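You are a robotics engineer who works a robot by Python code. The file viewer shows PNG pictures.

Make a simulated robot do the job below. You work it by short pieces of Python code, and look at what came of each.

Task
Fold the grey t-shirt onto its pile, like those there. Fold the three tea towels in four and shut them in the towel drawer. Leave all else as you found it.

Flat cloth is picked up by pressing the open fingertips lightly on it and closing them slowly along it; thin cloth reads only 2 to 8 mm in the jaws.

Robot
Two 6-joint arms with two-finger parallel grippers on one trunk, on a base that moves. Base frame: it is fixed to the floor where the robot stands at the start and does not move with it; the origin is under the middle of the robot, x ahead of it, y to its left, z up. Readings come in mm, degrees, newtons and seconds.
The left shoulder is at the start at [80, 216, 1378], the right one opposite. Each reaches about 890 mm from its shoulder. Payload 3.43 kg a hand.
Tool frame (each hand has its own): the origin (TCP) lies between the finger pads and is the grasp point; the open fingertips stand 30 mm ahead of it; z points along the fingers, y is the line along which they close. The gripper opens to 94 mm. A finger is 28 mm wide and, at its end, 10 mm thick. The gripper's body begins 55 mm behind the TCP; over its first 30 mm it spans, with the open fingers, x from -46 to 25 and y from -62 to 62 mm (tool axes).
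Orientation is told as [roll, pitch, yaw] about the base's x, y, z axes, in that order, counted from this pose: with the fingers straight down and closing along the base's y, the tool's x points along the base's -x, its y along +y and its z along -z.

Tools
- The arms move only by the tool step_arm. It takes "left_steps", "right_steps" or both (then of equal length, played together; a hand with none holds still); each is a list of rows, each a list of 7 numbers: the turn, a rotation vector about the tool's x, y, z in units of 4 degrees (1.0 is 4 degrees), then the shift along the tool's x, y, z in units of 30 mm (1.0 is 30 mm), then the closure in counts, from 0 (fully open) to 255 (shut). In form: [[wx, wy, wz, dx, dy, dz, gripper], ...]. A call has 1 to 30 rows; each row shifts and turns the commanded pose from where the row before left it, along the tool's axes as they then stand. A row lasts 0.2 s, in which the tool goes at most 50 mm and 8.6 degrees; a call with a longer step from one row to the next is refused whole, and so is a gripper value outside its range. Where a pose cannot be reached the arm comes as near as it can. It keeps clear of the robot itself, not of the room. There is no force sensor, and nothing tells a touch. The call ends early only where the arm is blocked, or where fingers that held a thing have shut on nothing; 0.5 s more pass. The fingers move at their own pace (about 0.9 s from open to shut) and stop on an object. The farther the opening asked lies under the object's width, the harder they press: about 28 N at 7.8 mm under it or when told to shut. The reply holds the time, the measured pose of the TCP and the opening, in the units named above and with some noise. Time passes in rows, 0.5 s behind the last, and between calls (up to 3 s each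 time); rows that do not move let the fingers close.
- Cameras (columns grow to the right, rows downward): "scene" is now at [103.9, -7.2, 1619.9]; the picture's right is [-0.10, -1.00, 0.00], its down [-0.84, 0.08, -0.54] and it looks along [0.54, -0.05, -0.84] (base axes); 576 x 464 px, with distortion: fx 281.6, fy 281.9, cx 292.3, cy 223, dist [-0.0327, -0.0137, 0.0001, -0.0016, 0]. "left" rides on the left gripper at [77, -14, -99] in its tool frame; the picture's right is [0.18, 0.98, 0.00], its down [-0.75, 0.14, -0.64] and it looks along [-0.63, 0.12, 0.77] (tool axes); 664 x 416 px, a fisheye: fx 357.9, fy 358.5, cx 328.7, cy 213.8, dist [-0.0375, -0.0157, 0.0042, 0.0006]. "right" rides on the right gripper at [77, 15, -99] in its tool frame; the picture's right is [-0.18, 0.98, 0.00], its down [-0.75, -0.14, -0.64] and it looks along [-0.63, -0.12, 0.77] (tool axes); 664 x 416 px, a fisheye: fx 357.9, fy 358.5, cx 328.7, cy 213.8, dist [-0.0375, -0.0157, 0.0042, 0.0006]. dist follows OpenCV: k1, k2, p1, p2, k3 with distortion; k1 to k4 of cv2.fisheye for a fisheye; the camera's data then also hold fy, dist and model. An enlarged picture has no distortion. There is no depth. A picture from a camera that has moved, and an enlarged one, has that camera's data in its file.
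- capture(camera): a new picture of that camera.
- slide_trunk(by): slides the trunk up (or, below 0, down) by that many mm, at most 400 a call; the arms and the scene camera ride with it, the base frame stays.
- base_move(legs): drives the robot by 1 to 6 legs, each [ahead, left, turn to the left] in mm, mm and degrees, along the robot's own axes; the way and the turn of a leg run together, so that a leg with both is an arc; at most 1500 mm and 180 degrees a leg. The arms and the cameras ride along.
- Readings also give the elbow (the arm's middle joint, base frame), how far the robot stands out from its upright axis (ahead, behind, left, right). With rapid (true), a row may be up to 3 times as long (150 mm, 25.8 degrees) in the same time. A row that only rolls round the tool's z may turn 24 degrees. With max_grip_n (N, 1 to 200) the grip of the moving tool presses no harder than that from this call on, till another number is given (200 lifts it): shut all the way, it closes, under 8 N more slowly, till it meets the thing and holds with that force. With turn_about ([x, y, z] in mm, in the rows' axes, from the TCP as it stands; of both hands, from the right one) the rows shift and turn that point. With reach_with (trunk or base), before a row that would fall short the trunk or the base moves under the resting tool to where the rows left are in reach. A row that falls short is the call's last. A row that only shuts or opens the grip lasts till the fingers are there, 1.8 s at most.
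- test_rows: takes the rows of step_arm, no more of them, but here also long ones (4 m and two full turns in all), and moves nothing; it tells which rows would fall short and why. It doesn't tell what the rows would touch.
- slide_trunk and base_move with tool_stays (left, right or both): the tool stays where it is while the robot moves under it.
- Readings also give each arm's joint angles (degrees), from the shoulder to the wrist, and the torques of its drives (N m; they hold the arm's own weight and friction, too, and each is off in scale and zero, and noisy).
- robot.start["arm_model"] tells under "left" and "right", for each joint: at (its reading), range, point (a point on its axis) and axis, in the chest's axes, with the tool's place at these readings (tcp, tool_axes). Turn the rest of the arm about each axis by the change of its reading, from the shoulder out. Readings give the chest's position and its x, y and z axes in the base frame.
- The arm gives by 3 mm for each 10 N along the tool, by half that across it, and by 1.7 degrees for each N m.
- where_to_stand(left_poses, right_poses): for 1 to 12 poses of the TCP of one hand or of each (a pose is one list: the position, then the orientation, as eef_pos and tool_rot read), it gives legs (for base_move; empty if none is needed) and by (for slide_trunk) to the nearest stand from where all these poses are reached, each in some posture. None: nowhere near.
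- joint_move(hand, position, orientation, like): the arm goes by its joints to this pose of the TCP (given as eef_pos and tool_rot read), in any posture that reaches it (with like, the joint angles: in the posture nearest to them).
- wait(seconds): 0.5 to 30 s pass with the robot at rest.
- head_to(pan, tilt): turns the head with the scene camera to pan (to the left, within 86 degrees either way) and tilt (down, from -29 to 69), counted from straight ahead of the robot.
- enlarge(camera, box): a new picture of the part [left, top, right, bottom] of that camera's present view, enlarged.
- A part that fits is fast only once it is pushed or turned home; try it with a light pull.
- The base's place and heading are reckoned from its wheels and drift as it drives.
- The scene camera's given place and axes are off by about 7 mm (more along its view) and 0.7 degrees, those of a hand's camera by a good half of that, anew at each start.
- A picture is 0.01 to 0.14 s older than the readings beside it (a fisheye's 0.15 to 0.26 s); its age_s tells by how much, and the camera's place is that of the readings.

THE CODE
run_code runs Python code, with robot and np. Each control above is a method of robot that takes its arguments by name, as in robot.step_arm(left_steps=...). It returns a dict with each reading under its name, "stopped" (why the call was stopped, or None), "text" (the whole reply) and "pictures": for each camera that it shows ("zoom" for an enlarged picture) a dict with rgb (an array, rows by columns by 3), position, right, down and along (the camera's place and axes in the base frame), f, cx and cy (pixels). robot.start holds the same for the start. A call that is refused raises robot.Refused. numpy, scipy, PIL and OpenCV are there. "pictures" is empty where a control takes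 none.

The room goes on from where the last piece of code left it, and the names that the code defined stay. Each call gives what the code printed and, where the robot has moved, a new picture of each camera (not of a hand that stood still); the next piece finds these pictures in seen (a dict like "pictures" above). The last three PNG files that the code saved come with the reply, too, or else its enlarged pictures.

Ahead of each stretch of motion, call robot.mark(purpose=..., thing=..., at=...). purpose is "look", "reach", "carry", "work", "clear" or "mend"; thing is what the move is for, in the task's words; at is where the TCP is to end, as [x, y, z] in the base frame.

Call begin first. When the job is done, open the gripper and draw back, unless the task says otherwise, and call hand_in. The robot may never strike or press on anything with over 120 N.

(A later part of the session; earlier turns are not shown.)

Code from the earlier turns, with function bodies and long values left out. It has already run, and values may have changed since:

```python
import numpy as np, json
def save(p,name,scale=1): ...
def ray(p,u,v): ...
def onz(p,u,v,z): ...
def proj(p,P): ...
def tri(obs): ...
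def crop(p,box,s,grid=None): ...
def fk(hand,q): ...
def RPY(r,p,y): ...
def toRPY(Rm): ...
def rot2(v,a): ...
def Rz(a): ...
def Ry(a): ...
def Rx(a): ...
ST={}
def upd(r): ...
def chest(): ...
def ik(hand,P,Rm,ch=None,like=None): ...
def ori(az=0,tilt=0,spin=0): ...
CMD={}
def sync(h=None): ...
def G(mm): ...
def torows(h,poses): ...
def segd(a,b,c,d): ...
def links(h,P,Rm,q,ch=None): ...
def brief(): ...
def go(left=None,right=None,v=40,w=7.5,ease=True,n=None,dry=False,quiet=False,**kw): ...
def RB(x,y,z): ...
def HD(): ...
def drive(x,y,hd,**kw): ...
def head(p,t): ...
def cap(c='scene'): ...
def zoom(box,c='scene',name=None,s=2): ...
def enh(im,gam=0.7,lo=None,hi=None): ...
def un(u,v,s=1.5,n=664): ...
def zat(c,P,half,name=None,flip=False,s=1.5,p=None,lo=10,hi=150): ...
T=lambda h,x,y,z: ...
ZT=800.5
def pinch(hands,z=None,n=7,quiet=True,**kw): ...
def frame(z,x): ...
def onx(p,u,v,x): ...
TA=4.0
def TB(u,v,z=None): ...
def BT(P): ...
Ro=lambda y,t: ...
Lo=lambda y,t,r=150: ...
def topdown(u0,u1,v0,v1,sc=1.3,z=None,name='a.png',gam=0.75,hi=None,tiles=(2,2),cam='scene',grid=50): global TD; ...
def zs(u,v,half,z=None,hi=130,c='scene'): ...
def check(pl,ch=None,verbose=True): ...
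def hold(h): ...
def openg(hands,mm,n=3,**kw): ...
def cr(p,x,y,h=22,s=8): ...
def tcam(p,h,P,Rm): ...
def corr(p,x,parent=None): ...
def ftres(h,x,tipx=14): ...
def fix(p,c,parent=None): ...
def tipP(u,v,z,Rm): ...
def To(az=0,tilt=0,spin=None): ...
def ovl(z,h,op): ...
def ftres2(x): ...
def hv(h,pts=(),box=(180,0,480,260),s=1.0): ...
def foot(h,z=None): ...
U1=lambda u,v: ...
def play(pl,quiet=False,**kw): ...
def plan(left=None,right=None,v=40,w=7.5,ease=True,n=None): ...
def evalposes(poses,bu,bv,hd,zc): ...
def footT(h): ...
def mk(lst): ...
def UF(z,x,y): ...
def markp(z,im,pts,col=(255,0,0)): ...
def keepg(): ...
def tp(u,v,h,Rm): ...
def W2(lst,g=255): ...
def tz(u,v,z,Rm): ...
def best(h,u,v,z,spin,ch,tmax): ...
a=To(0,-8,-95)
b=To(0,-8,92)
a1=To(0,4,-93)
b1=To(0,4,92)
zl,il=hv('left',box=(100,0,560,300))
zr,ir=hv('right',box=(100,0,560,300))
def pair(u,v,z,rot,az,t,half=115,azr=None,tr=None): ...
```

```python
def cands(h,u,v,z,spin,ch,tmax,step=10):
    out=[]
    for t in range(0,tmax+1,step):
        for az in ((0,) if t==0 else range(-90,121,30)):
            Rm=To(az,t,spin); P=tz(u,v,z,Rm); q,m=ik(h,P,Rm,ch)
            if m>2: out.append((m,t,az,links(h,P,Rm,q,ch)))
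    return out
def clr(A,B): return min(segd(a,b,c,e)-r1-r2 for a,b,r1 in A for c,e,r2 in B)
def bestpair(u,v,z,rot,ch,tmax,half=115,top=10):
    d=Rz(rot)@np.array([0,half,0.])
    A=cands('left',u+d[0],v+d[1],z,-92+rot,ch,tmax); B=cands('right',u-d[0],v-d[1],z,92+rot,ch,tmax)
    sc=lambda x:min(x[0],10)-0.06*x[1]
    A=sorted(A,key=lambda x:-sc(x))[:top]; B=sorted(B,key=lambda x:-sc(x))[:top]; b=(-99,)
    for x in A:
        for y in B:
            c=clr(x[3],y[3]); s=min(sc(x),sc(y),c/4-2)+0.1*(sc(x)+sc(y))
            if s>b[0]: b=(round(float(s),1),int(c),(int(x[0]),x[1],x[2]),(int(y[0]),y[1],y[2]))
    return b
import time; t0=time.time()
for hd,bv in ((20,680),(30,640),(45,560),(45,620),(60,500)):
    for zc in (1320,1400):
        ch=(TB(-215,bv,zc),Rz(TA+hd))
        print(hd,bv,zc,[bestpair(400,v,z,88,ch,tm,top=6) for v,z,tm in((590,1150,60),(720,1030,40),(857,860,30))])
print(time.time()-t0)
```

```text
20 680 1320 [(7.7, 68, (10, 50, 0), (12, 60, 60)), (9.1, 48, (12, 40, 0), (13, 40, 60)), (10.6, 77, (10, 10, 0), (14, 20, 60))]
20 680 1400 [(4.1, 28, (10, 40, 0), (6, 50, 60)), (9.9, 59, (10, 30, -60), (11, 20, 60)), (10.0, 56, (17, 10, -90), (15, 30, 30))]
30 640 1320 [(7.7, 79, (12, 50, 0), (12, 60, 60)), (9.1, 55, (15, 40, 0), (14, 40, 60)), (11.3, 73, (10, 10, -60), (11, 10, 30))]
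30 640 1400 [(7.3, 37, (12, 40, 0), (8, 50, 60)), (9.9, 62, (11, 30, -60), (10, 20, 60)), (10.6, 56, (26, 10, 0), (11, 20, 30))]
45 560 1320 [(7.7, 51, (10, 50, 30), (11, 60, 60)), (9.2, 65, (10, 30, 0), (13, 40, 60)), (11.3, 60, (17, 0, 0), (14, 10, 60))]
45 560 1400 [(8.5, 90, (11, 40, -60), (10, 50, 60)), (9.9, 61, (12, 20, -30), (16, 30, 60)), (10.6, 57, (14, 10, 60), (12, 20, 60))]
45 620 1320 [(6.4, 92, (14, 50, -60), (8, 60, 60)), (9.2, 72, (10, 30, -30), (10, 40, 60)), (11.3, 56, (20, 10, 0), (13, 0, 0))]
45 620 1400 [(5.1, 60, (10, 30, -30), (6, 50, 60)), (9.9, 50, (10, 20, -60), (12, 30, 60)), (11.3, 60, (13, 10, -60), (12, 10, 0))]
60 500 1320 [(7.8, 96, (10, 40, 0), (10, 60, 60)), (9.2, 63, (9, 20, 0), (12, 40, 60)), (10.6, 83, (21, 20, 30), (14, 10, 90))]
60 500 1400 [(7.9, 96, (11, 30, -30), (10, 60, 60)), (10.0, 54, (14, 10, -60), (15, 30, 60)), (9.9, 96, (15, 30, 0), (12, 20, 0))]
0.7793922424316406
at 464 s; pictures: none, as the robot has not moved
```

```python
bases=[(-209,289,0),(-212,465,15),(-215,640,30)]
res=[]
for u0,v0,rot in [(360,420,30),(360,460,40),(380,480,45),(340,480,45),(360,520,50)]:
    d=Rz(rot)@np.array([0,115,0.]); opts={}
    for h,sg,sp in(('left',1,-92),('right',-1,92)):
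        o=[]
        for t in (50,60,70):
            for az in range(-45,76,15):
                Rm=To(az,t,sp+rot); P=tz(u0+sg*d[0],v0+sg*d[1],1160,Rm); ms=[];ls=[]
                for bu,bv,hd in bases:
                    ch=(TB(bu,bv,1321),Rz(TA+hd)); q,m=ik(h,P,Rm,ch); ms.append(m); ls.append(links(h,P,Rm,q,ch))
                if min(ms)>2: o.append((min(ms),t,az,ls))
        opts[h]=o
    for x in opts['left']:
        for y in opts['right']:
            c=min(clr(a_,b_) for a_,b_ in zip(x[3],y[3]))
            res.append((round(min(x[0],y[0],c/5)-0.05*(x[1]+y[1]),1),u0,v0,rot,int(c),(int(x[0]),x[1],x[2]),(int(y[0]),y[1],y[2])))
res.sort(key=lambda x:-x[0])
for r_ in res[:8]: print(r_)
```

```text
(np.float64(5.0), 380, 480, 45, 137, (11, 70, -45), (13, 60, 15))
(np.float64(4.5), 380, 480, 45, 133, (11, 70, -45), (12, 70, 15))
(np.float64(4.5), 380, 480, 45, 161, (11, 70, -45), (17, 70, 30))
(np.float64(4.5), 380, 480, 45, 188, (11, 70, -45), (14, 70, 45))
(np.float64(4.3), 360, 460, 40, 169, (11, 70, -45), (12, 70, 30))
(np.float64(4.3), 360, 460, 40, 196, (11, 70, -45), (11, 70, 45))
(np.float64(4.3), 380, 480, 45, 162, (11, 70, -45), (10, 60, 30))
(np.float64(3.8), 360, 460, 40, 145, (11, 70, -45), (10, 60, 15))
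at 464 s; pictures: none, as the robot has not moved
```

```python
def PW(lst,g=255):
    L_=[];R_=[]
    for u,v,z,rot,azl,tl,azr,tr in lst:
        P=pair(u,v,z,rot,azl,tl,115,azr,tr); L_.append((P[0],P[1],g)); R_.append((P[2],P[3],g))
    return dict(left=L_,right=R_)
W=PW([(408,309,950,0,-10,20,10,20),(372,312,1050,0,-15,40,10,40)])
go(**W,v=26)
zl,il=hv('left',box=(60,0,600,300)); zr,ir=hv('right',box=(60,0,600,300))
save(np.hstack([il,ir]),'b.png',1)
```

```text
left rows 10 margin 7.9 at 5 [  -8   23    0  109    2 -107  -83] jump 8
right rows 10 margin 8.6 at 5 [ -14   24    0  107   -2 -106  -79] jump 8
arm-arm clearance 116 at 0
left arm-table 133 at 9 hand body-table 143 at 0
right arm-table 136 at 9 hand body-table 143 at 0
left [976.9, 698.0, 1071.2] [39.4, -8.2, -91.0] open 7.0 err [-0.5 -0.6 -1.8] tq [0.94, 12.67, -0.03, 6.95, 0.08, 0.74, 0.08]
right [993.2, 461.3, 1071.5] [-39.8, -4.8, 97.7] open 7.8 err [-0.4  0.5 -1.5] tq [0.71, 10.32, -0.65, 3.86, -0.2, 0.59, 0.08]
t 466.9 base [425.2, 515.9, 3.9] chest z 1320.9 stopped None
at 467 s; pictures: scene, right, left, b.png
```

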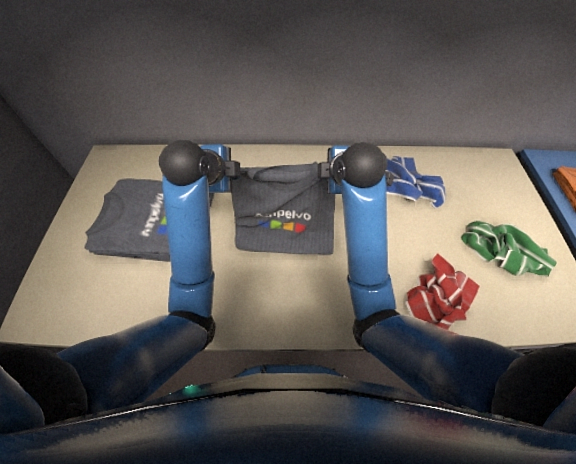

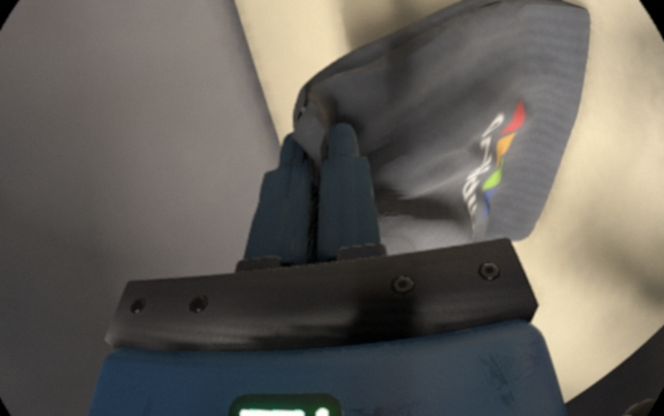

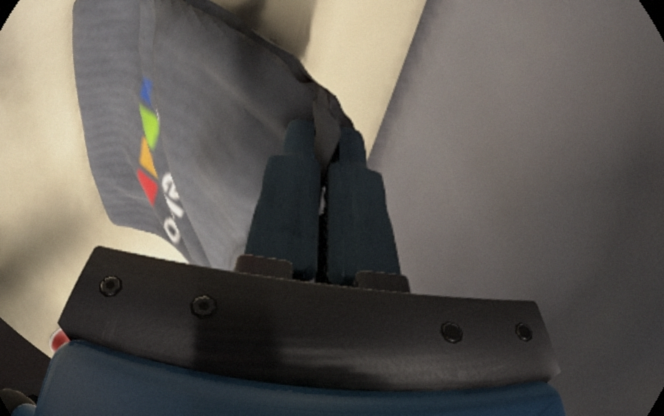

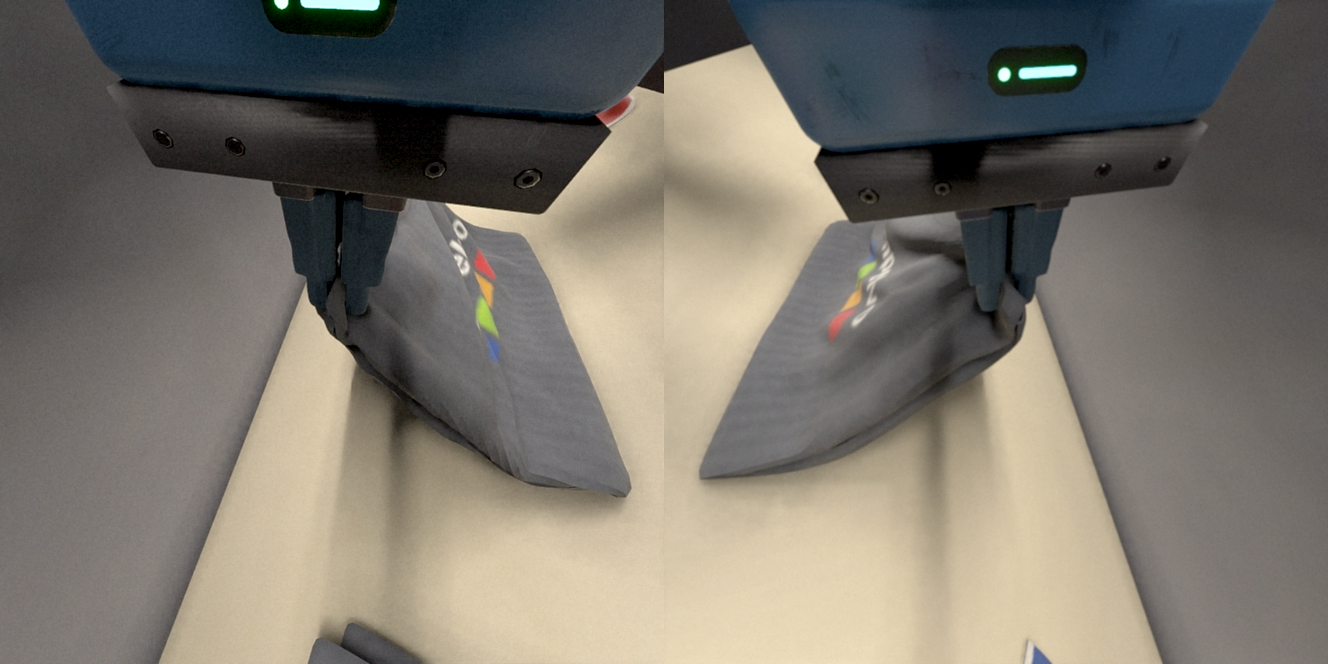

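```python
def PW(lst,g=255,half=119):
    L_=[];R_=[]
    for u,v,z,rot,azl,tl,azr,tr in lst:
        P=pair(u,v,z,rot,azl,tl,half,azr,tr); L_.append((P[0],P[1],g)); R_.append((P[2],P[3],g))
    return dict(left=L_,right=R_)
W=PW([(360,325,1135,4,-25,54,12,52),(368,390,1160,22,-38,63,20,58),(380,480,1160,45,-45,66,30,60)])
go(**W,v=22,w=5)
B=TB(-215,640,0)
drive(B[0],B[1],TA+30,tool_stays='both')
print(BT(ST['left_eef_pos']),BT(ST['right_eef_pos']))
```

```text
left rows 17 margin 6.7 at 2 [  -2   20    0  134   15 -108  -78] jump 6
right rows 17 margin 7.7 at 2 [ -16   22    0  131   -4 -107  -81] jump 4
arm-arm clearance 149 at 0
left arm-table 134 at 0 hand body-table 280 at 0
right arm-table 137 at 0 hand body-table 281 at 0
left [890.6, 843.0, 1171.1] [4.5, -65.9, -45.8] open 7.0 err [ 0.5 -1.4 -1.1] tq [2.24, 12.78, 0.24, 6.28, 0.6, 0.78, 0.13]
right [1067.0, 657.0, 1173.8] [-59.1, 14.6, 133.0] open 7.6 err [-1.9  1.3 -1.2] tq [3.92, 14.62, -0.56, 3.6, -0.82, 0.89, -0.1]
t 471.3 base [425.3, 515.9, 3.9] chest z 1320.9 stopped None
left [894.2, 839.3, 1170.9] [4.4, -65.9, -46.2] open 7.0 err [0. 0. 0.] tq [1.75, 16.58, 0.06, 8.56, 0.37, 0.91, 0.12]
right [1070.2, 651.8, 1174.2] [-59.1, 14.6, 132.8] open 7.6 err [0. 0. 0.] tq [2.41, 11.72, -0.37, 2.53, -0.41, 1.06, -0.07]
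t 479.3 base [401.6, 864.9, 33.5] chest z 1320.9 stopped None
[ 280.21310612  578.16169465 1170.9       ] [ 442.70504013  378.84129585 1174.2       ]
at 480 s; pictures: scene, right, left
```

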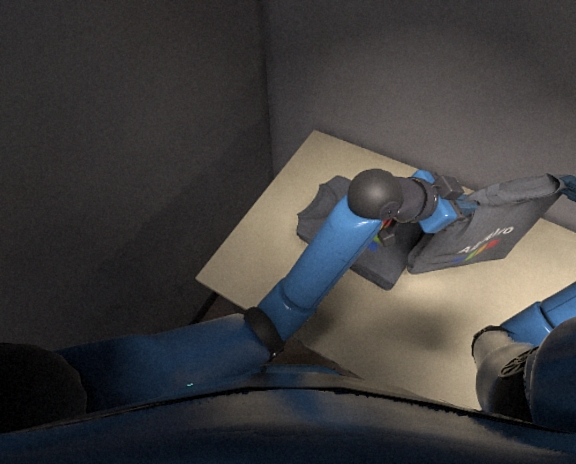

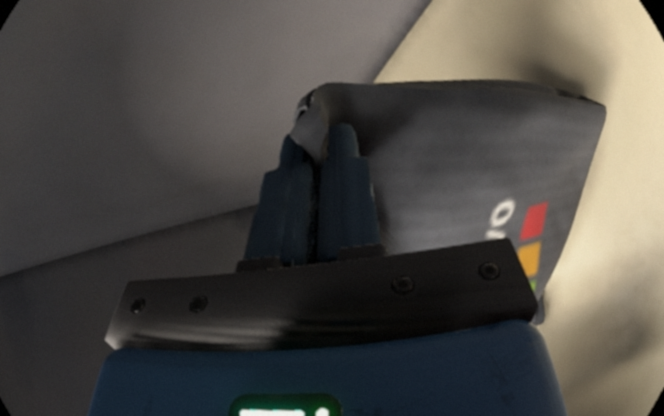

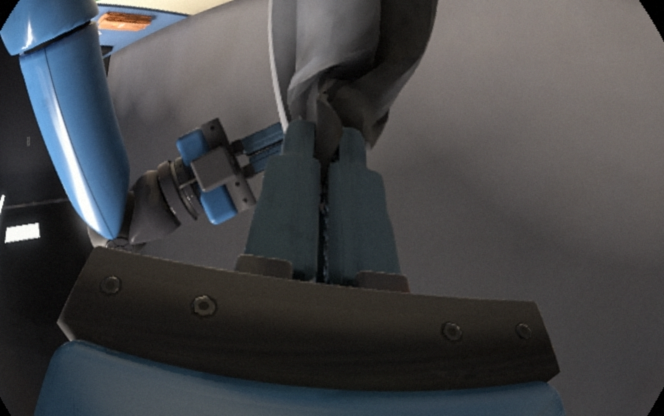

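```python
topdown(-30,790,450,1120,1.1,z=ZT,name='b.png')
topdown(200,600,520,980,1.9,z=835)
```

```text
at 480 s; pictures: b.png, a.png
```

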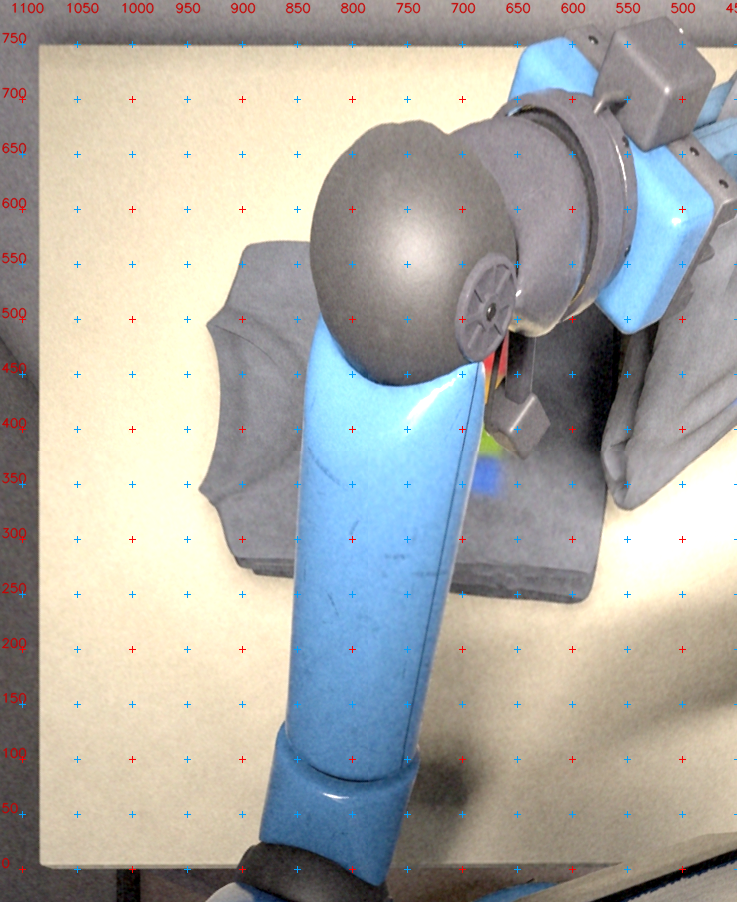

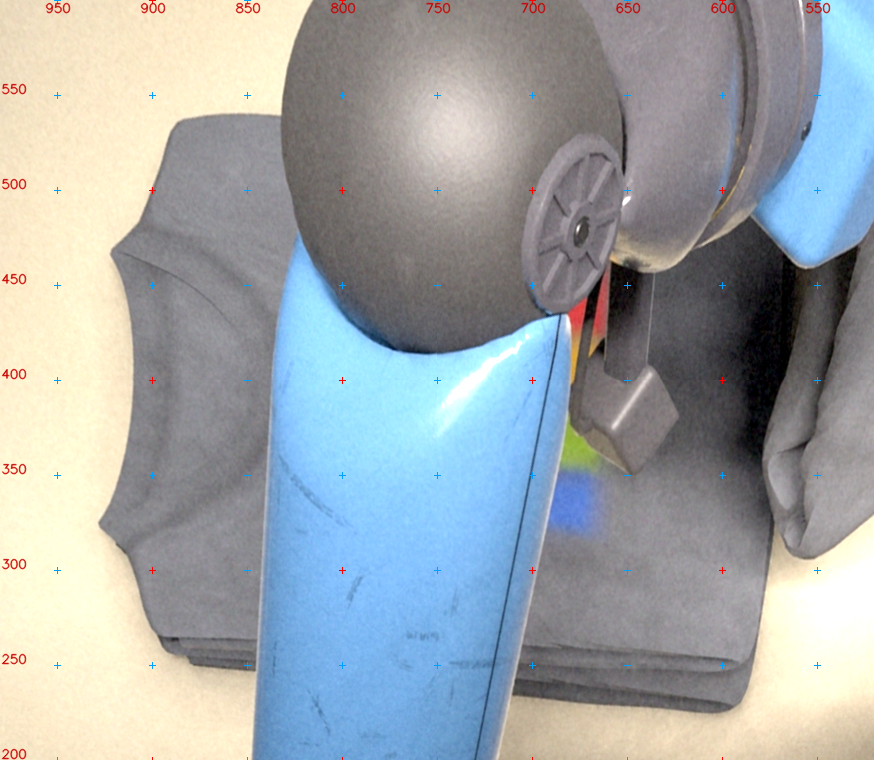

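```python
W=PW([(390,545,1160,66,-30,58,48,60),(393,592,1148,88,-15,52,62,60)])
go(**W,v=18,w=4.5)
zl,il=hv('left',box=(60,0,600,300)); zr,ir=hv('right',box=(60,0,600,300))
save(np.hstack([il,ir]),'b.png',1)
zz,im=zs(400,620,90,z=880,hi=120); save(im,'a.png',1.6)
```

```text
left rows 13 margin 15.1 at 12 [ -62   32    0  119  -14 -100   20] jump 3
right rows 13 margin 11.0 at 6 [  50   31    0  115   56 -104 -142] jump 3
arm-arm clearance 99 at 12
left arm-table 173 at 1 hand body-table 318 at 0
right arm-table 161 at 0 hand body-table 324 at 12
left [870.4, 866.7, 1174.5] [-8.9, -56.7, -12.3] open 7.0 err [6.8 5.4 8. ] tq [0.55, 16.39, 0.07, 7.41, 0.17, 0.8, 0.13]
right [1108.0, 787.8, 1173.2] [-58.0, 19.8, 159.7] open 7.6 err [ -6.1 -53.6  10.2] tq [1.34, 13.52, -0.59, 3.04, 0.01, 1.03, -0.04]
t 482.6 base [401.7, 864.9, 33.5] chest z 1320.9 stopped None
SHORT left [6.8 5.4 8. ] ["left hand out of reach, approached as far as the arm can: row 9 (row 9: the arm would meet the robot's body; short by 2.0 mm and 4.0 degrees)", "left joints allow a turn about the tool's z of: [170.0, -160.0]", "right joints allow a turn about the tool's z of: [310.0, -20.0]"]
SHORT right [ -6.1 -53.6  10.2] ["left hand out of reach, approached as far as the arm can: row 9 (row 9: the arm would meet the robot's body; short by 2.0 mm and 4.0 degrees)", "left joints allow a turn about the tool's z of: [170.0, -160.0]", "right joints allow a turn about the tool's z of: [310.0, -20.0]"]
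at 484 s; pictures: scene, right, left, b.png, a.png
```

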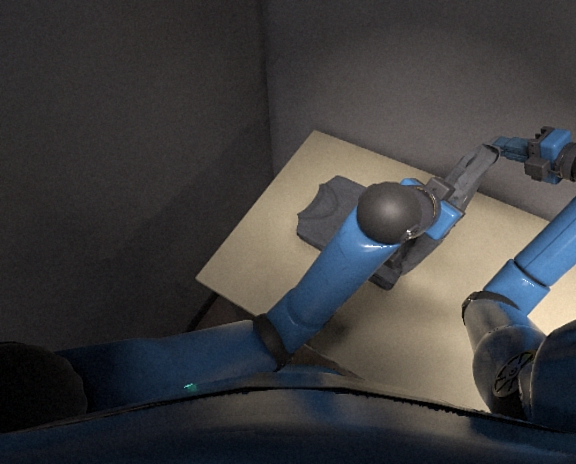

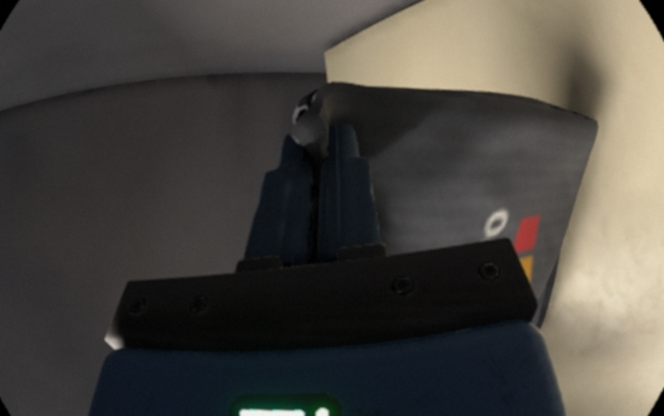

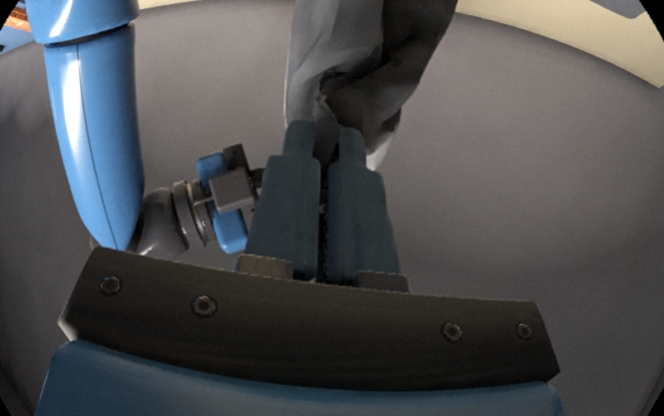

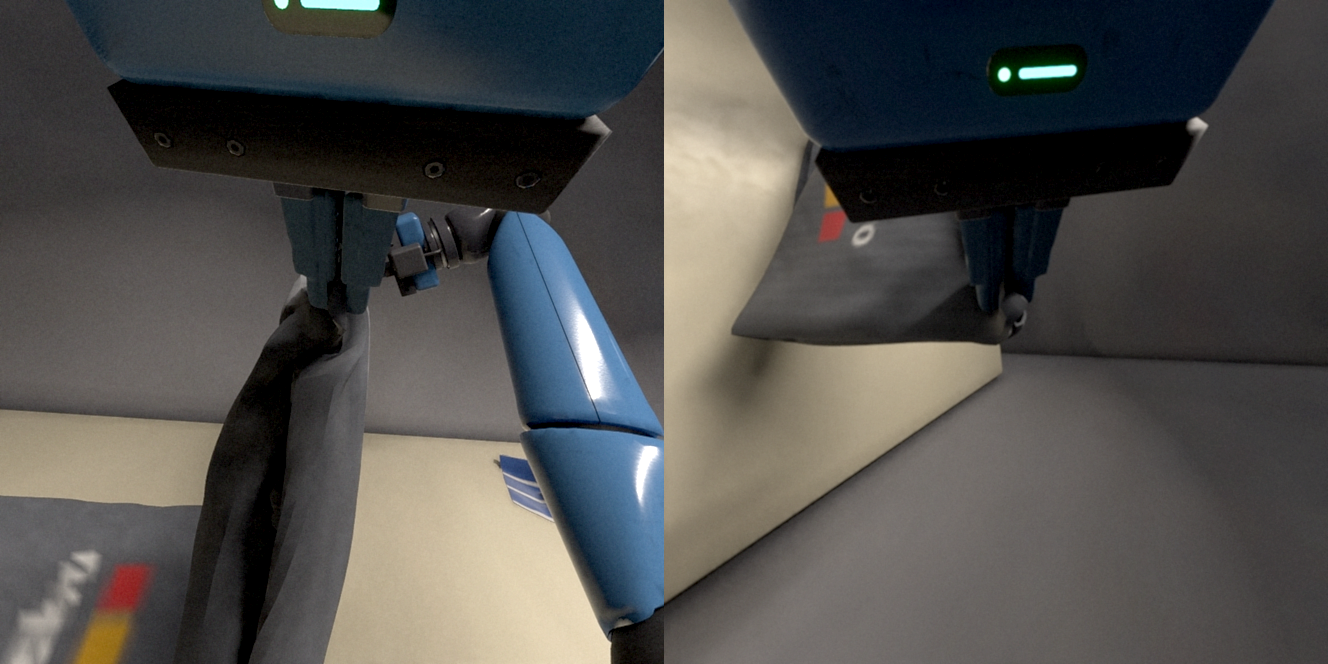

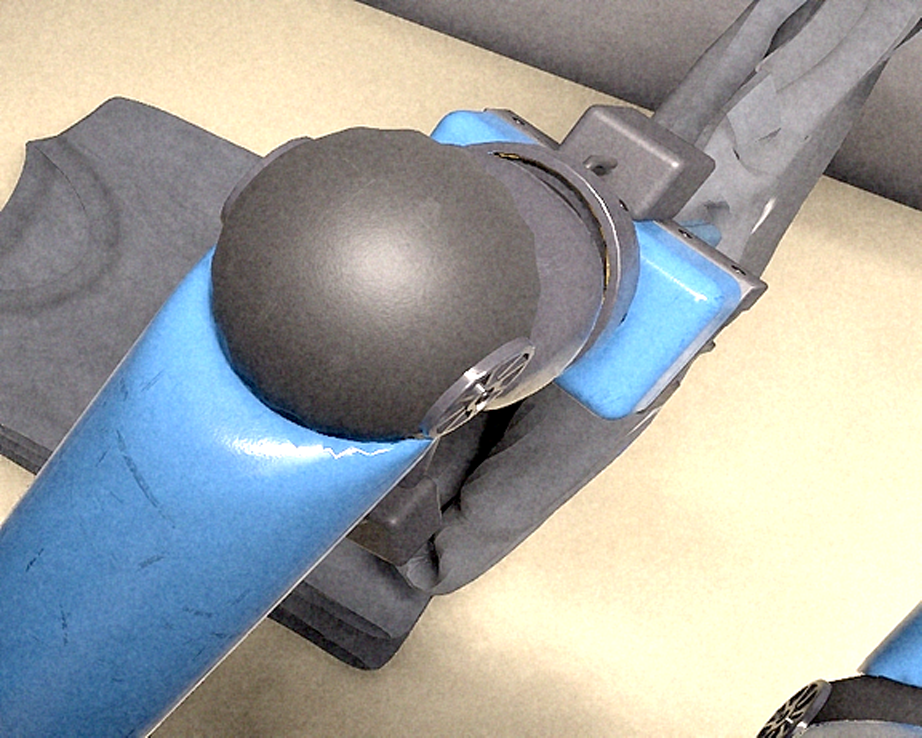

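```python
print(ST['left_joint angles'],ST['right_joint angles'])
def tst(pl):
    n=len(next(iter(pl.values()))); step=max(1,int(np.ceil(n/30)))
    part={h:(p[step-1::step] if n%step==0 else p[step-1::step]+[p[-1]])[:30] for h,p in pl.items()}
    r=robot.test_rows(**{h+'_steps':torows(h,p) for h,p in part.items()}); print(r['text'][:900])
for v,z,azl,tl,azr,tr in [(592,1148,-40,55,62,60),(600,1120,-45,50,62,56),(735,1005,-45,32,60,38),(845,868,-50,12,40,12)]:
    P=pair(397,v,z,88,azl,tl,119,azr,tr); print(v,[ (ik(h,P[i],P[i+1])[0].round().astype(int).tolist(),round(ik(h,P[i],P[i+1])[1])) for h,i in(('left',0),('right',2))])
W=PW([(393,592,1148,88,-40,55,62,60)]); pl=go(**W,v=16,w=4.5,dry=True); tst(pl)
```

```text
[-56.7, 29.9, 0.0, 121.4, 0.0, -94.2, 5.8] [46.0, 32.6, 0.0, 112.7, 57.1, -103.9, -146.5]
592 [([-51, 30, 0, 119, 16, -96, 26], 19), ([40, 34, 0, 107, 58, -103, -156], 12)]
600 [([-48, 30, 0, 116, 20, -99, 26], 16), ([38, 33, 0, 106, 53, -104, -158], 11)]
735 [([-35, 25, 0, 109, 21, -108, 12], 7), ([16, 31, 0, 96, 27, -98, -156], 16)]
845 [([-27, 26, 0, 87, 10, -105, -3], 10), ([-2, 46, 0, 52, 2, -85, -148], 20)]
left rows 7 margin 18.6 at 5 [-51  30   0 120  15 -96  25] jump 4
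right rows 7 margin 11.2 at 0 [  46   33    0  112   57 -104 -147] jump 2
arm-arm clearance 102 at 6
left arm-table 176 at 6 hand body-table 341 at 0
right arm-table 180 at 0 hand body-table 324 at 6
every row is in reach
at 484 s; pictures: scene
```

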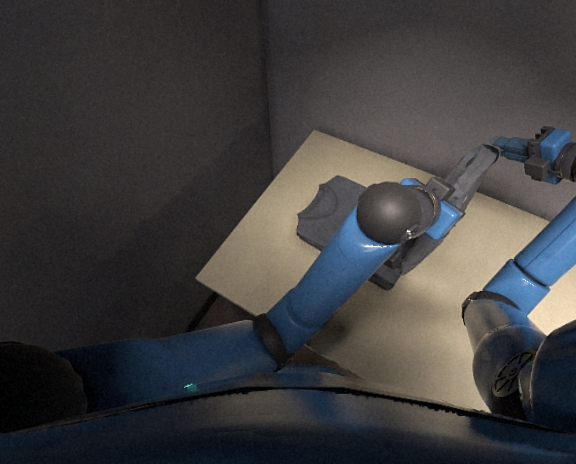

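```python
play(pl)
ps=cap('scene'); zS,imS=zs(400,600,75,z=860,hi=120); save(imS,'a.png',1.6)
zl,il=hv('left',box=(60,0,600,300)); zr,ir=hv('right',box=(340,0,660,300))
save(np.hstack([il,ir]),'b.png',1)
```

```text
left [866.6, 870.8, 1165.1] [-39.8, -41.6, 15.4] open 7.0 err [-0.3 -0.5 -0.1] tq [0.45, 16.34, 0.13, 7.04, 0.68, 0.7, 0.08]
right [1113.9, 840.5, 1161.9] [-56.9, 24.1, 170.9] open 7.6 err [-0.2 -0.9 -1.1] tq [1.73, 14.01, -0.56, 3.17, 0.14, 0.94, -0.12]
t 485.3 base [401.6, 864.9, 33.5] chest z 1320.9 stopped None
at 486 s; pictures: scene, right, left, a.png, b.png
```

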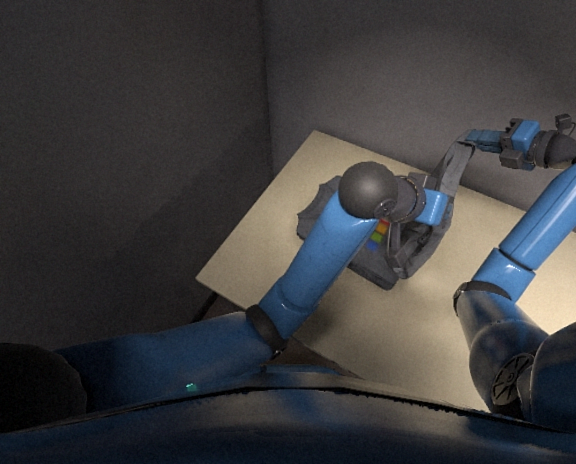

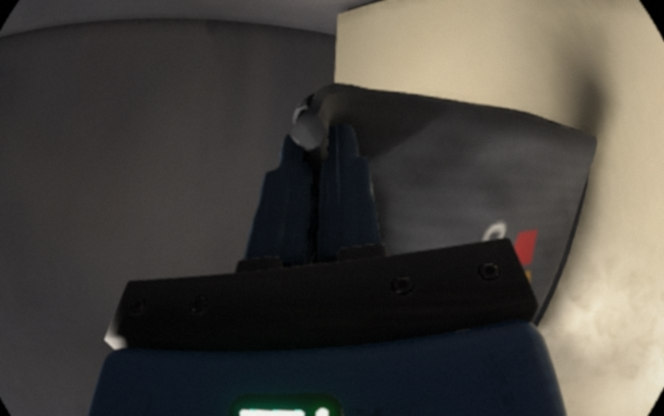

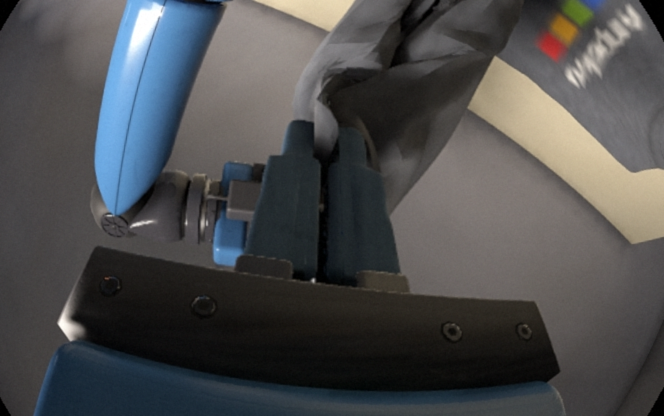

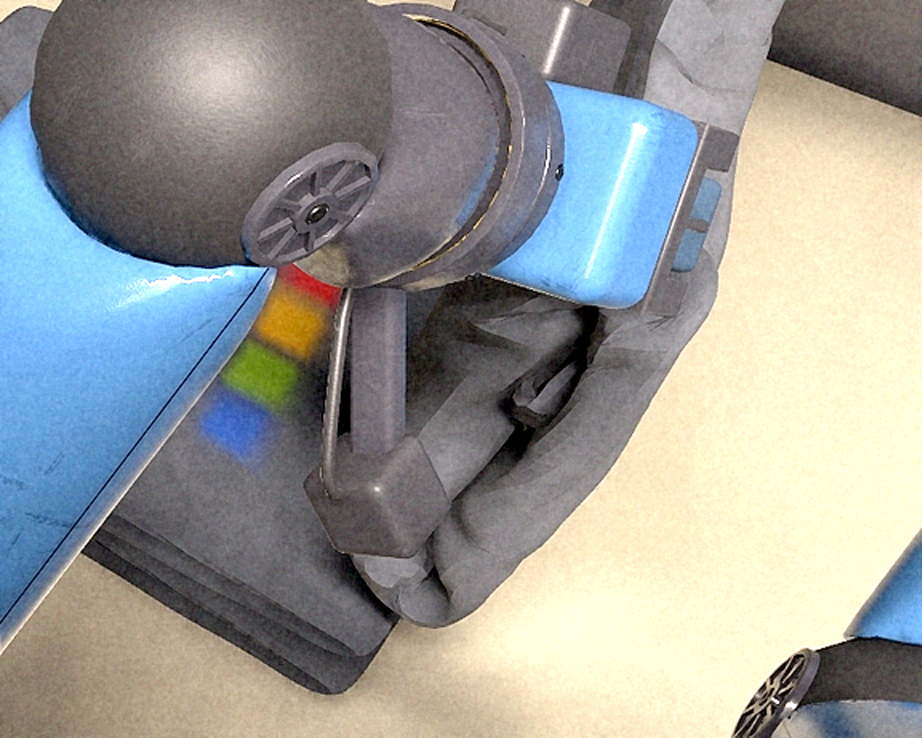

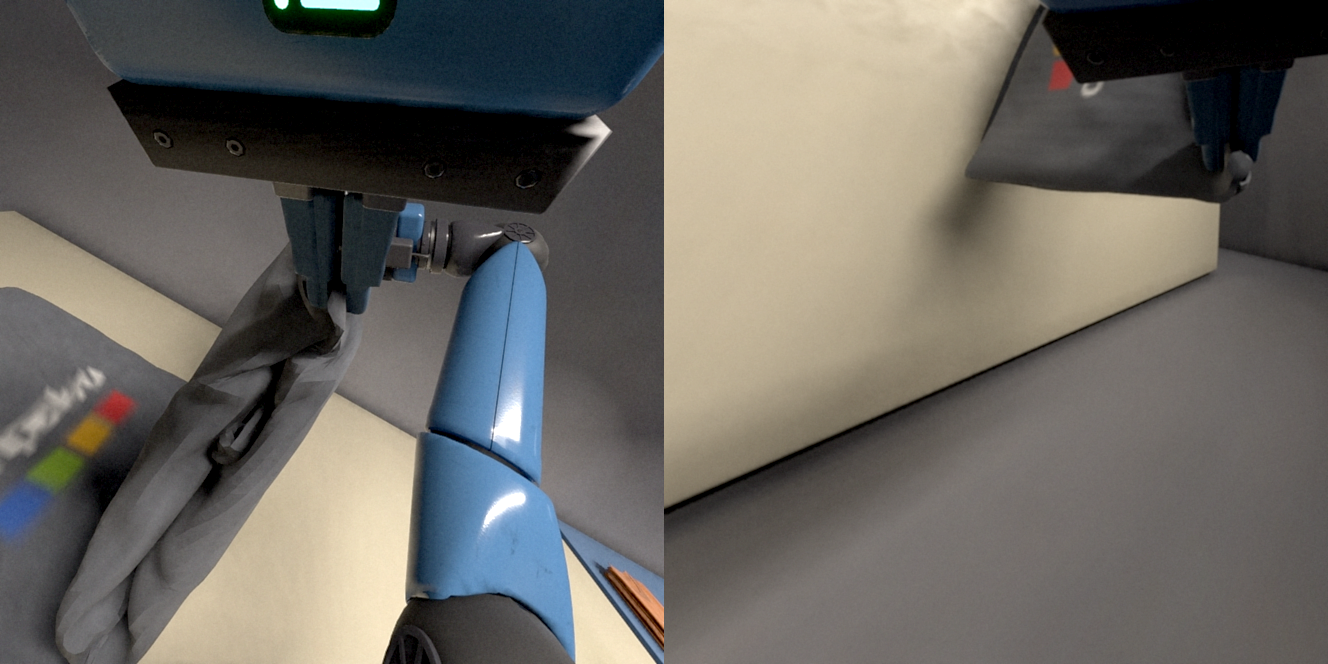

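```python
for zz in (840,855,870,885):
    print(zz,'near',BT(onz(zS,432/1.6,622/1.6,zz)).round(),BT(onz(zS,375/1.6,590/1.6,zz)).round(),'far',BT(onz(zr,*UF(zr,304,177),zz)).round())
```

```text
840 near [281. 567. 840.] [283. 594. 840.] far [541. 547. 840.]
855 near [272. 569. 855.] [274. 596. 855.] far [540. 544. 855.]
870 near [264. 572. 870.] [266. 598. 870.] far [540. 540. 870.]
885 near [256. 574. 885.] [258. 600. 885.] far [539. 537. 885.]
at 486 s; pictures: none, as the robot has not moved
```

```python
W=PW([(395,608,1112,93,-45,50,62,56),(396,680,1060,91,-45,40,60,46),(397,765,980,89,-45,28,55,32),(398,820,912,88,-48,16,45,18)])
pl=go(**W,v=20,w=4.5,dry=True); tst(pl)
play(pl)
topdown(200,600,520,980,1.9,z=850)
```

```text
left rows 19 margin 5.8 at 15 [ -30   25    0  101   17 -109    5] jump 3
right rows 19 margin 9.7 at 2 [  35   31    0  107   51 -102 -162] jump 6
arm-arm clearance 69 at 16
left arm-table 162 at 13 hand body-table 176 at 18
right arm-table 172 at 7 hand body-table 169 at 18
every row is in reach
left [868.7, 1090.4, 942.2] [-11.2, -11.4, 1.0] open 7.0 err [-1.3  0.   1.4] tq [0.44, 15.26, -0.03, 8.32, 0.16, -0.23, 0.18]
right [1109.7, 1085.4, 940.1] [-13.0, 13.0, -177.7] open 7.6 err [ 2.  -0.5 -0.4] tq [1.54, 15.97, -0.68, 4.83, -0.12, 0.45, 0.03]
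t 490.4 base [401.6, 864.9, 33.5] chest z 1320.9 stopped None
at 490 s; pictures: scene, right, left, a.png
```

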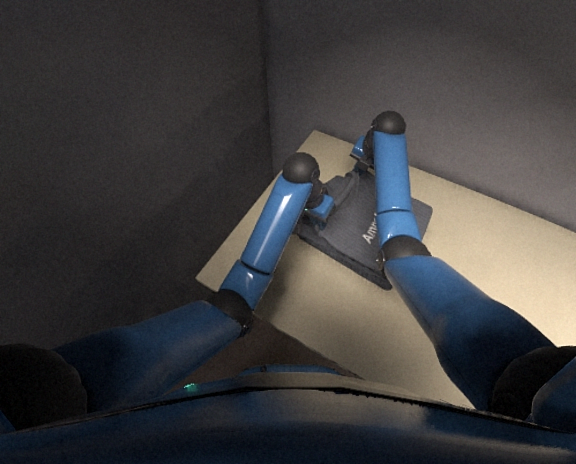

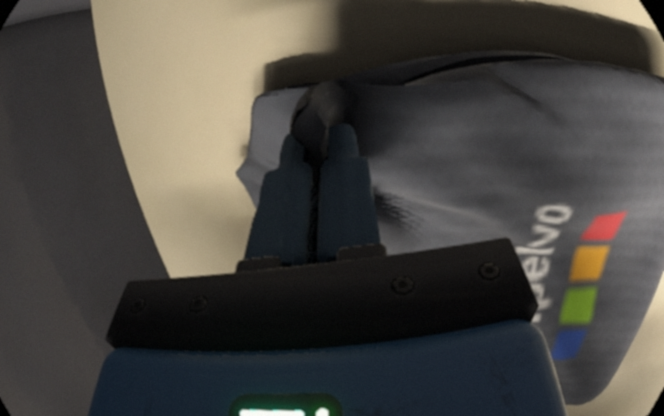

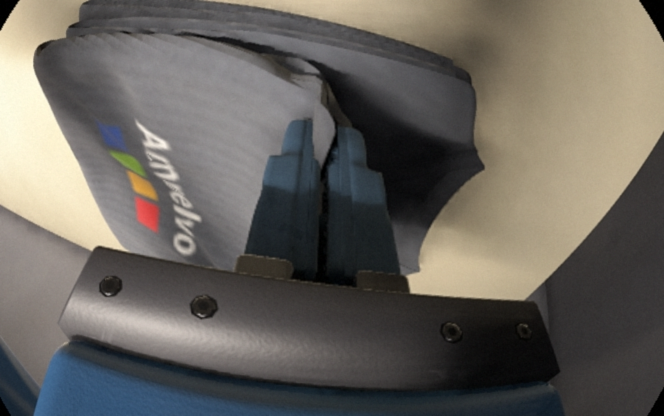

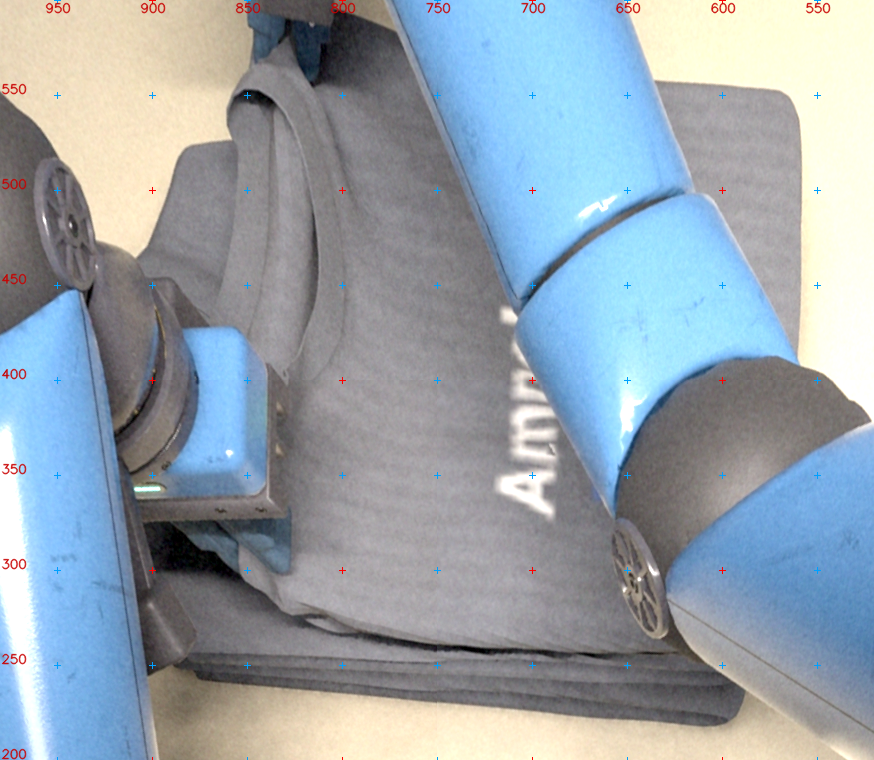

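```python
W=PW([(395,840,885,88,-60,10,35,10),(394,852,860,88,-90,5,0,6)],half=117)
go(**W,v=12,w=4.5)
robot.mark(purpose='clear',thing='grey t-shirt on its pile',at=[float(x) for x in TB(280,890,960)])
Ls=[];Rs=[]
for v,z,g in [(854,860,16),(864,861,36),(880,870,44),(884,900,50)]:
    W=PW([(394+(v-852)*0.035,v,z,88,-90,5,0,6)],G(g),half=117); Ls+=W['left']; Rs+=W['right']
go(left=Ls,right=Rs,v=9)
topdown(200,600,520,980,1.9,z=855)
```

```text
left rows 7 margin 5.7 at 2 [ -28   28    0   88   10 -109   -2] jump 3
right rows 7 margin 5.7 at 6 [  -5   55    0   33   -3  -83 -145] jump 8
arm-arm clearance 48 at 6
left arm-table 165 at 0 hand body-table 139 at 6
right arm-table 214 at 0 hand body-table 139 at 6
left [869.9, 1119.5, 892.6] [-5.0, -0.6, 0.1] open 7.3 err [-1.6  0.6  2.7] tq [1.21, 15.54, 0.13, 7.53, -0.07, -0.39, 0.07]
right [1105.6, 1123.4, 888.7] [-0.1, 6.2, -176.4] open 7.6 err [ 3.2 -0.9 -1.1] tq [1.14, 17.39, -0.57, 4.67, -0.13, 0.19, 0.04]
t 492.9 base [401.6, 864.9, 33.5] chest z 1320.9 stopped None
left rows 9 margin 0.1 at 8 [ -25   33    0   82    6 -115   -6] jump 1
right rows 9 margin -0.6 at 3 [  -6   65    0   12   -4  -73 -143] jump 7
arm-arm clearance 49 at 0
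left arm-table 175 at 0 hand body-table 139 at 0
right arm-table 238 at 0 hand body-table 139 at 0
left rows 9 margin 0.1 at 8 [ -25   33    0   82    6 -115   -6] jump 1
right rows 9 margin -0.6 at 3 [  -6   65    0   12   -4  -73 -143] jump 7
arm-arm clearance 49 at 0
left arm-table 175 at 0 hand body-table 139 at 0
right arm-table 238 at 0 hand body-table 139 at 0
Traceback (most recent call last):
  File "code158", line 7, in <module>
    go(left=Ls,right=Rs,v=9)
    ~~^^^^^^^^^^^^^^^^^^^^^^
RuntimeError: unreachable
at 493 s; pictures: scene, right, left
```

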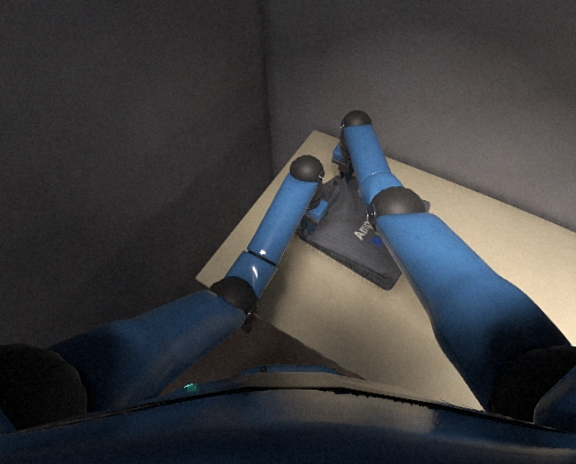

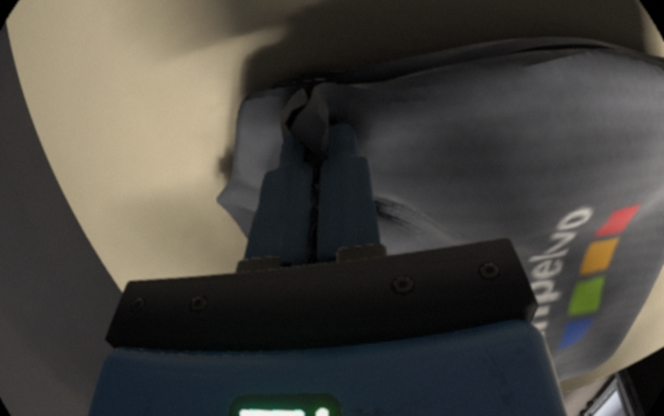

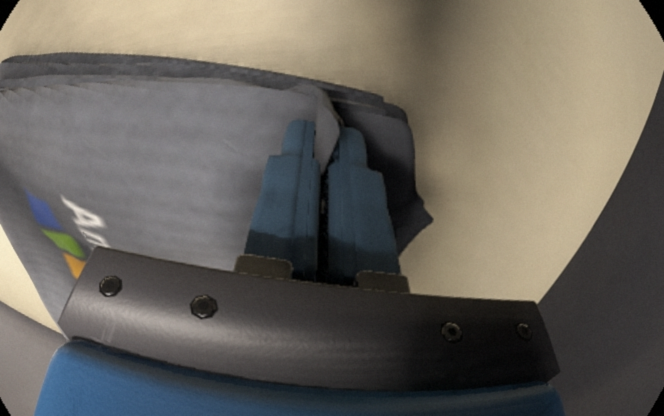

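```python
Ls=[];Rs=[]
for v,z,g,azl,tl,azr,tr in [(854,860,16,-80,5,0,7),(864,861,36,-60,5,5,9),(880,870,44,-20,7,10,12),(884,900,50,0,14,15,18)]:
    W=PW([(394+(v-852)*0.035,v,z,88,azl,tl,azr,tr)],G(g),half=117); Ls+=W['left']; Rs+=W['right']
go(left=Ls,right=Rs,v=9)
topdown(200,600,520,980,1.9,z=855)
```

```text
left rows 8 margin 6.9 at 0 [ -28   30    0   80    5 -108   -4] jump 4
right rows 8 margin 6.8 at 0 [  -5   54    0   35   -4  -83 -145] jump 6
arm-arm clearance 48 at 0
left arm-table 160 at 7 hand body-table 138 at 0
right arm-table 238 at 0 hand body-table 136 at 1
left [862.2, 1147.7, 930.8] [1.4, -13.8, -0.3] open 51.0 err [-1.1 -0.1  1.7] tq [0.97, 15.66, 0.14, 7.94, 0.03, 0.11, 0.07]
right [1098.1, 1152.4, 927.7] [-4.6, 17.4, -176.9] open 51.2 err [ 2.4 -1.1 -0.8] tq [0.66, 16.76, -0.47, 4.58, -0.18, 0.21, 0.05]
t 496.0 base [401.6, 864.9, 33.5] chest z 1320.9 stopped None
at 496 s; pictures: scene, right, left, a.png
```

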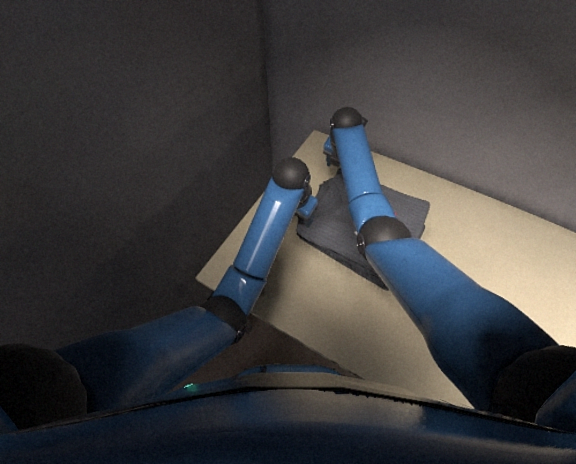

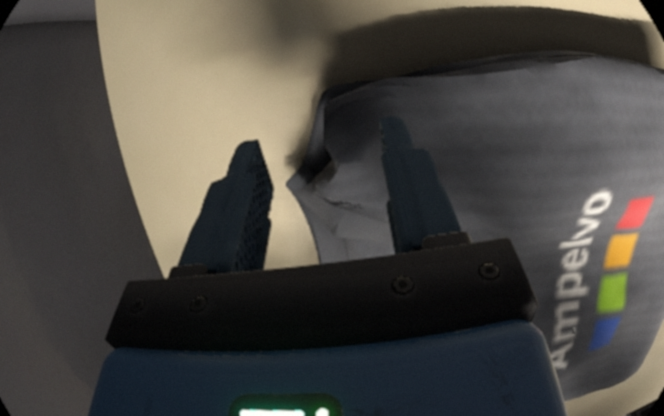

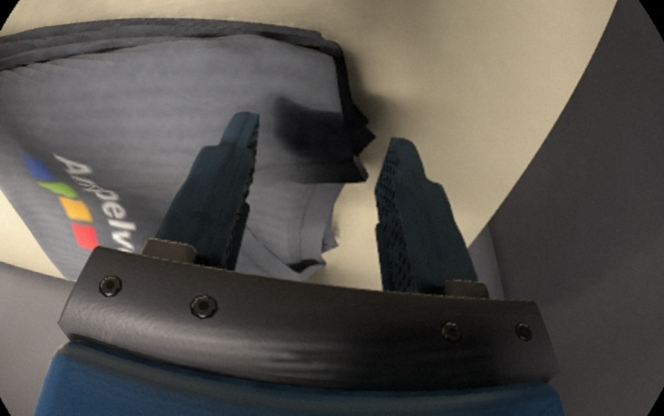

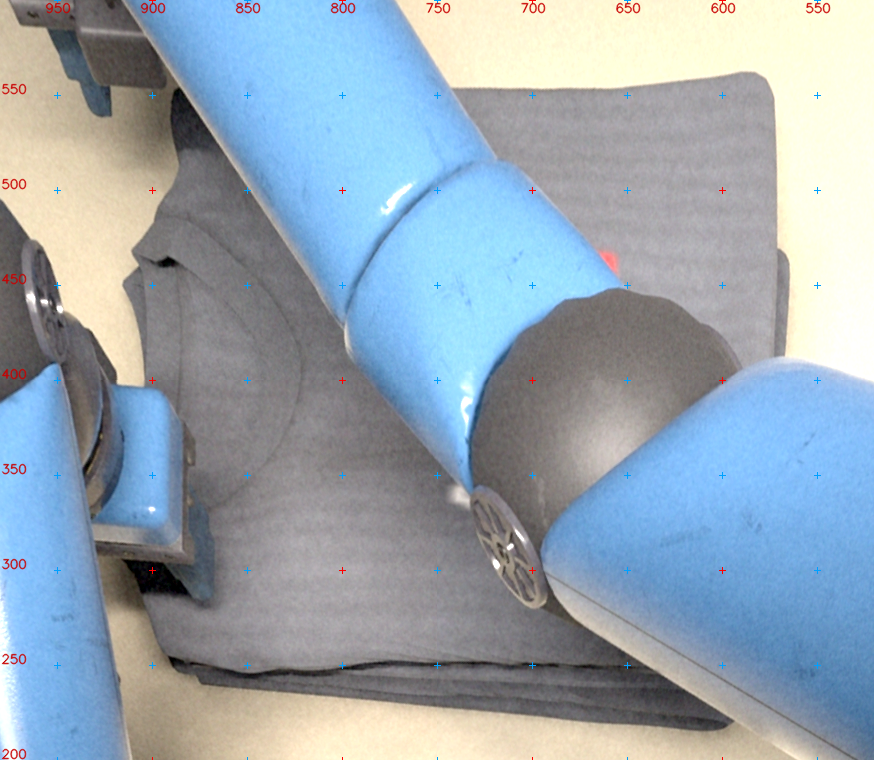

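```python
hd=HD()
def RO(az,t,sp): return ori(HD()+az,t,HD()+sp)
WL=[(CMD['left'][0]+np.array([-10,10,60]),To(5,25,5),G(50)),(RB(470,290,1060),RO(0,42,0),G(50))]
WR=[(CMD['right'][0]+np.array([-20,-40,60]),To(18,28,140),G(50)),(RB(470,-290,1060),RO(0,42,0),G(50))]
pl=go(left=WL,right=WR,v=44,w=8.3,dry=True); tst(pl)
```

```text
left rows 20 margin 3.5 at 19 [  16    4    0  144   11 -107   -9] jump 7
right rows 20 margin 3.2 at 19 [  17    4    0  144   11 -107   -9] jump 7
arm-arm clearance 55 at 0
left arm-table 158 at 6 hand body-table 180 at 0
right arm-table 107 at 19 hand body-table 166 at 0
every row is in reach
at 496 s; pictures: scene
```

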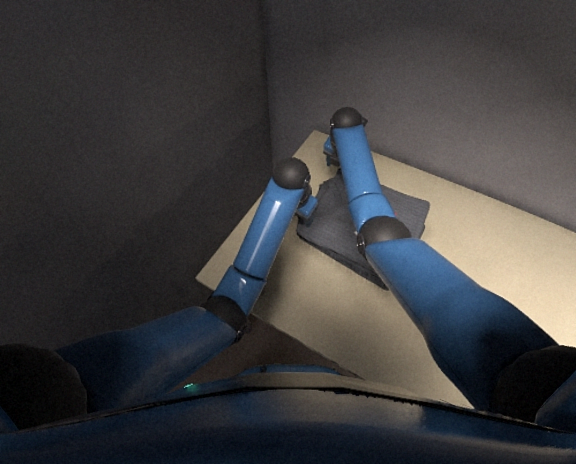

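```python
WL[-1]=(RB(490,250,1040),RO(0,38,0),G(50)); WR[-1]=(RB(490,-290,1040),RO(0,38,0),G(50))
robot.mark(purpose='clear',thing='grey t-shirt on its pile',at=[float(x) for x in WL[-1][0]])
go(left=WL,right=WR,v=44,w=8.3,quiet=True); brief()
topdown(200,600,520,980,1.9,z=858)
zS,imS=zs(400,740,85,z=850,hi=110); save(imS,'b.png',1.6)
```

```text
left [668.5, 1344.1, 1043.4] [0.4, -38.0, 33.1] open 51.0 err [-0.8  0.3  3.4] tq [0.86, 9.58, 0.04, 6.9, 0.05, 0.45, 0.04]
right [968.0, 893.0, 1038.8] [0.0, -38.0, 33.1] open 51.2 err [ 0.6 -0.5 -1.2] tq [0.56, 7.27, -0.53, 3.51, -0.03, 0.48, -0.04]
t 500.4 base [401.6, 864.9, 33.5] chest z 1320.9 stopped None
at 500 s; pictures: scene, right, left, a.png, b.png
```

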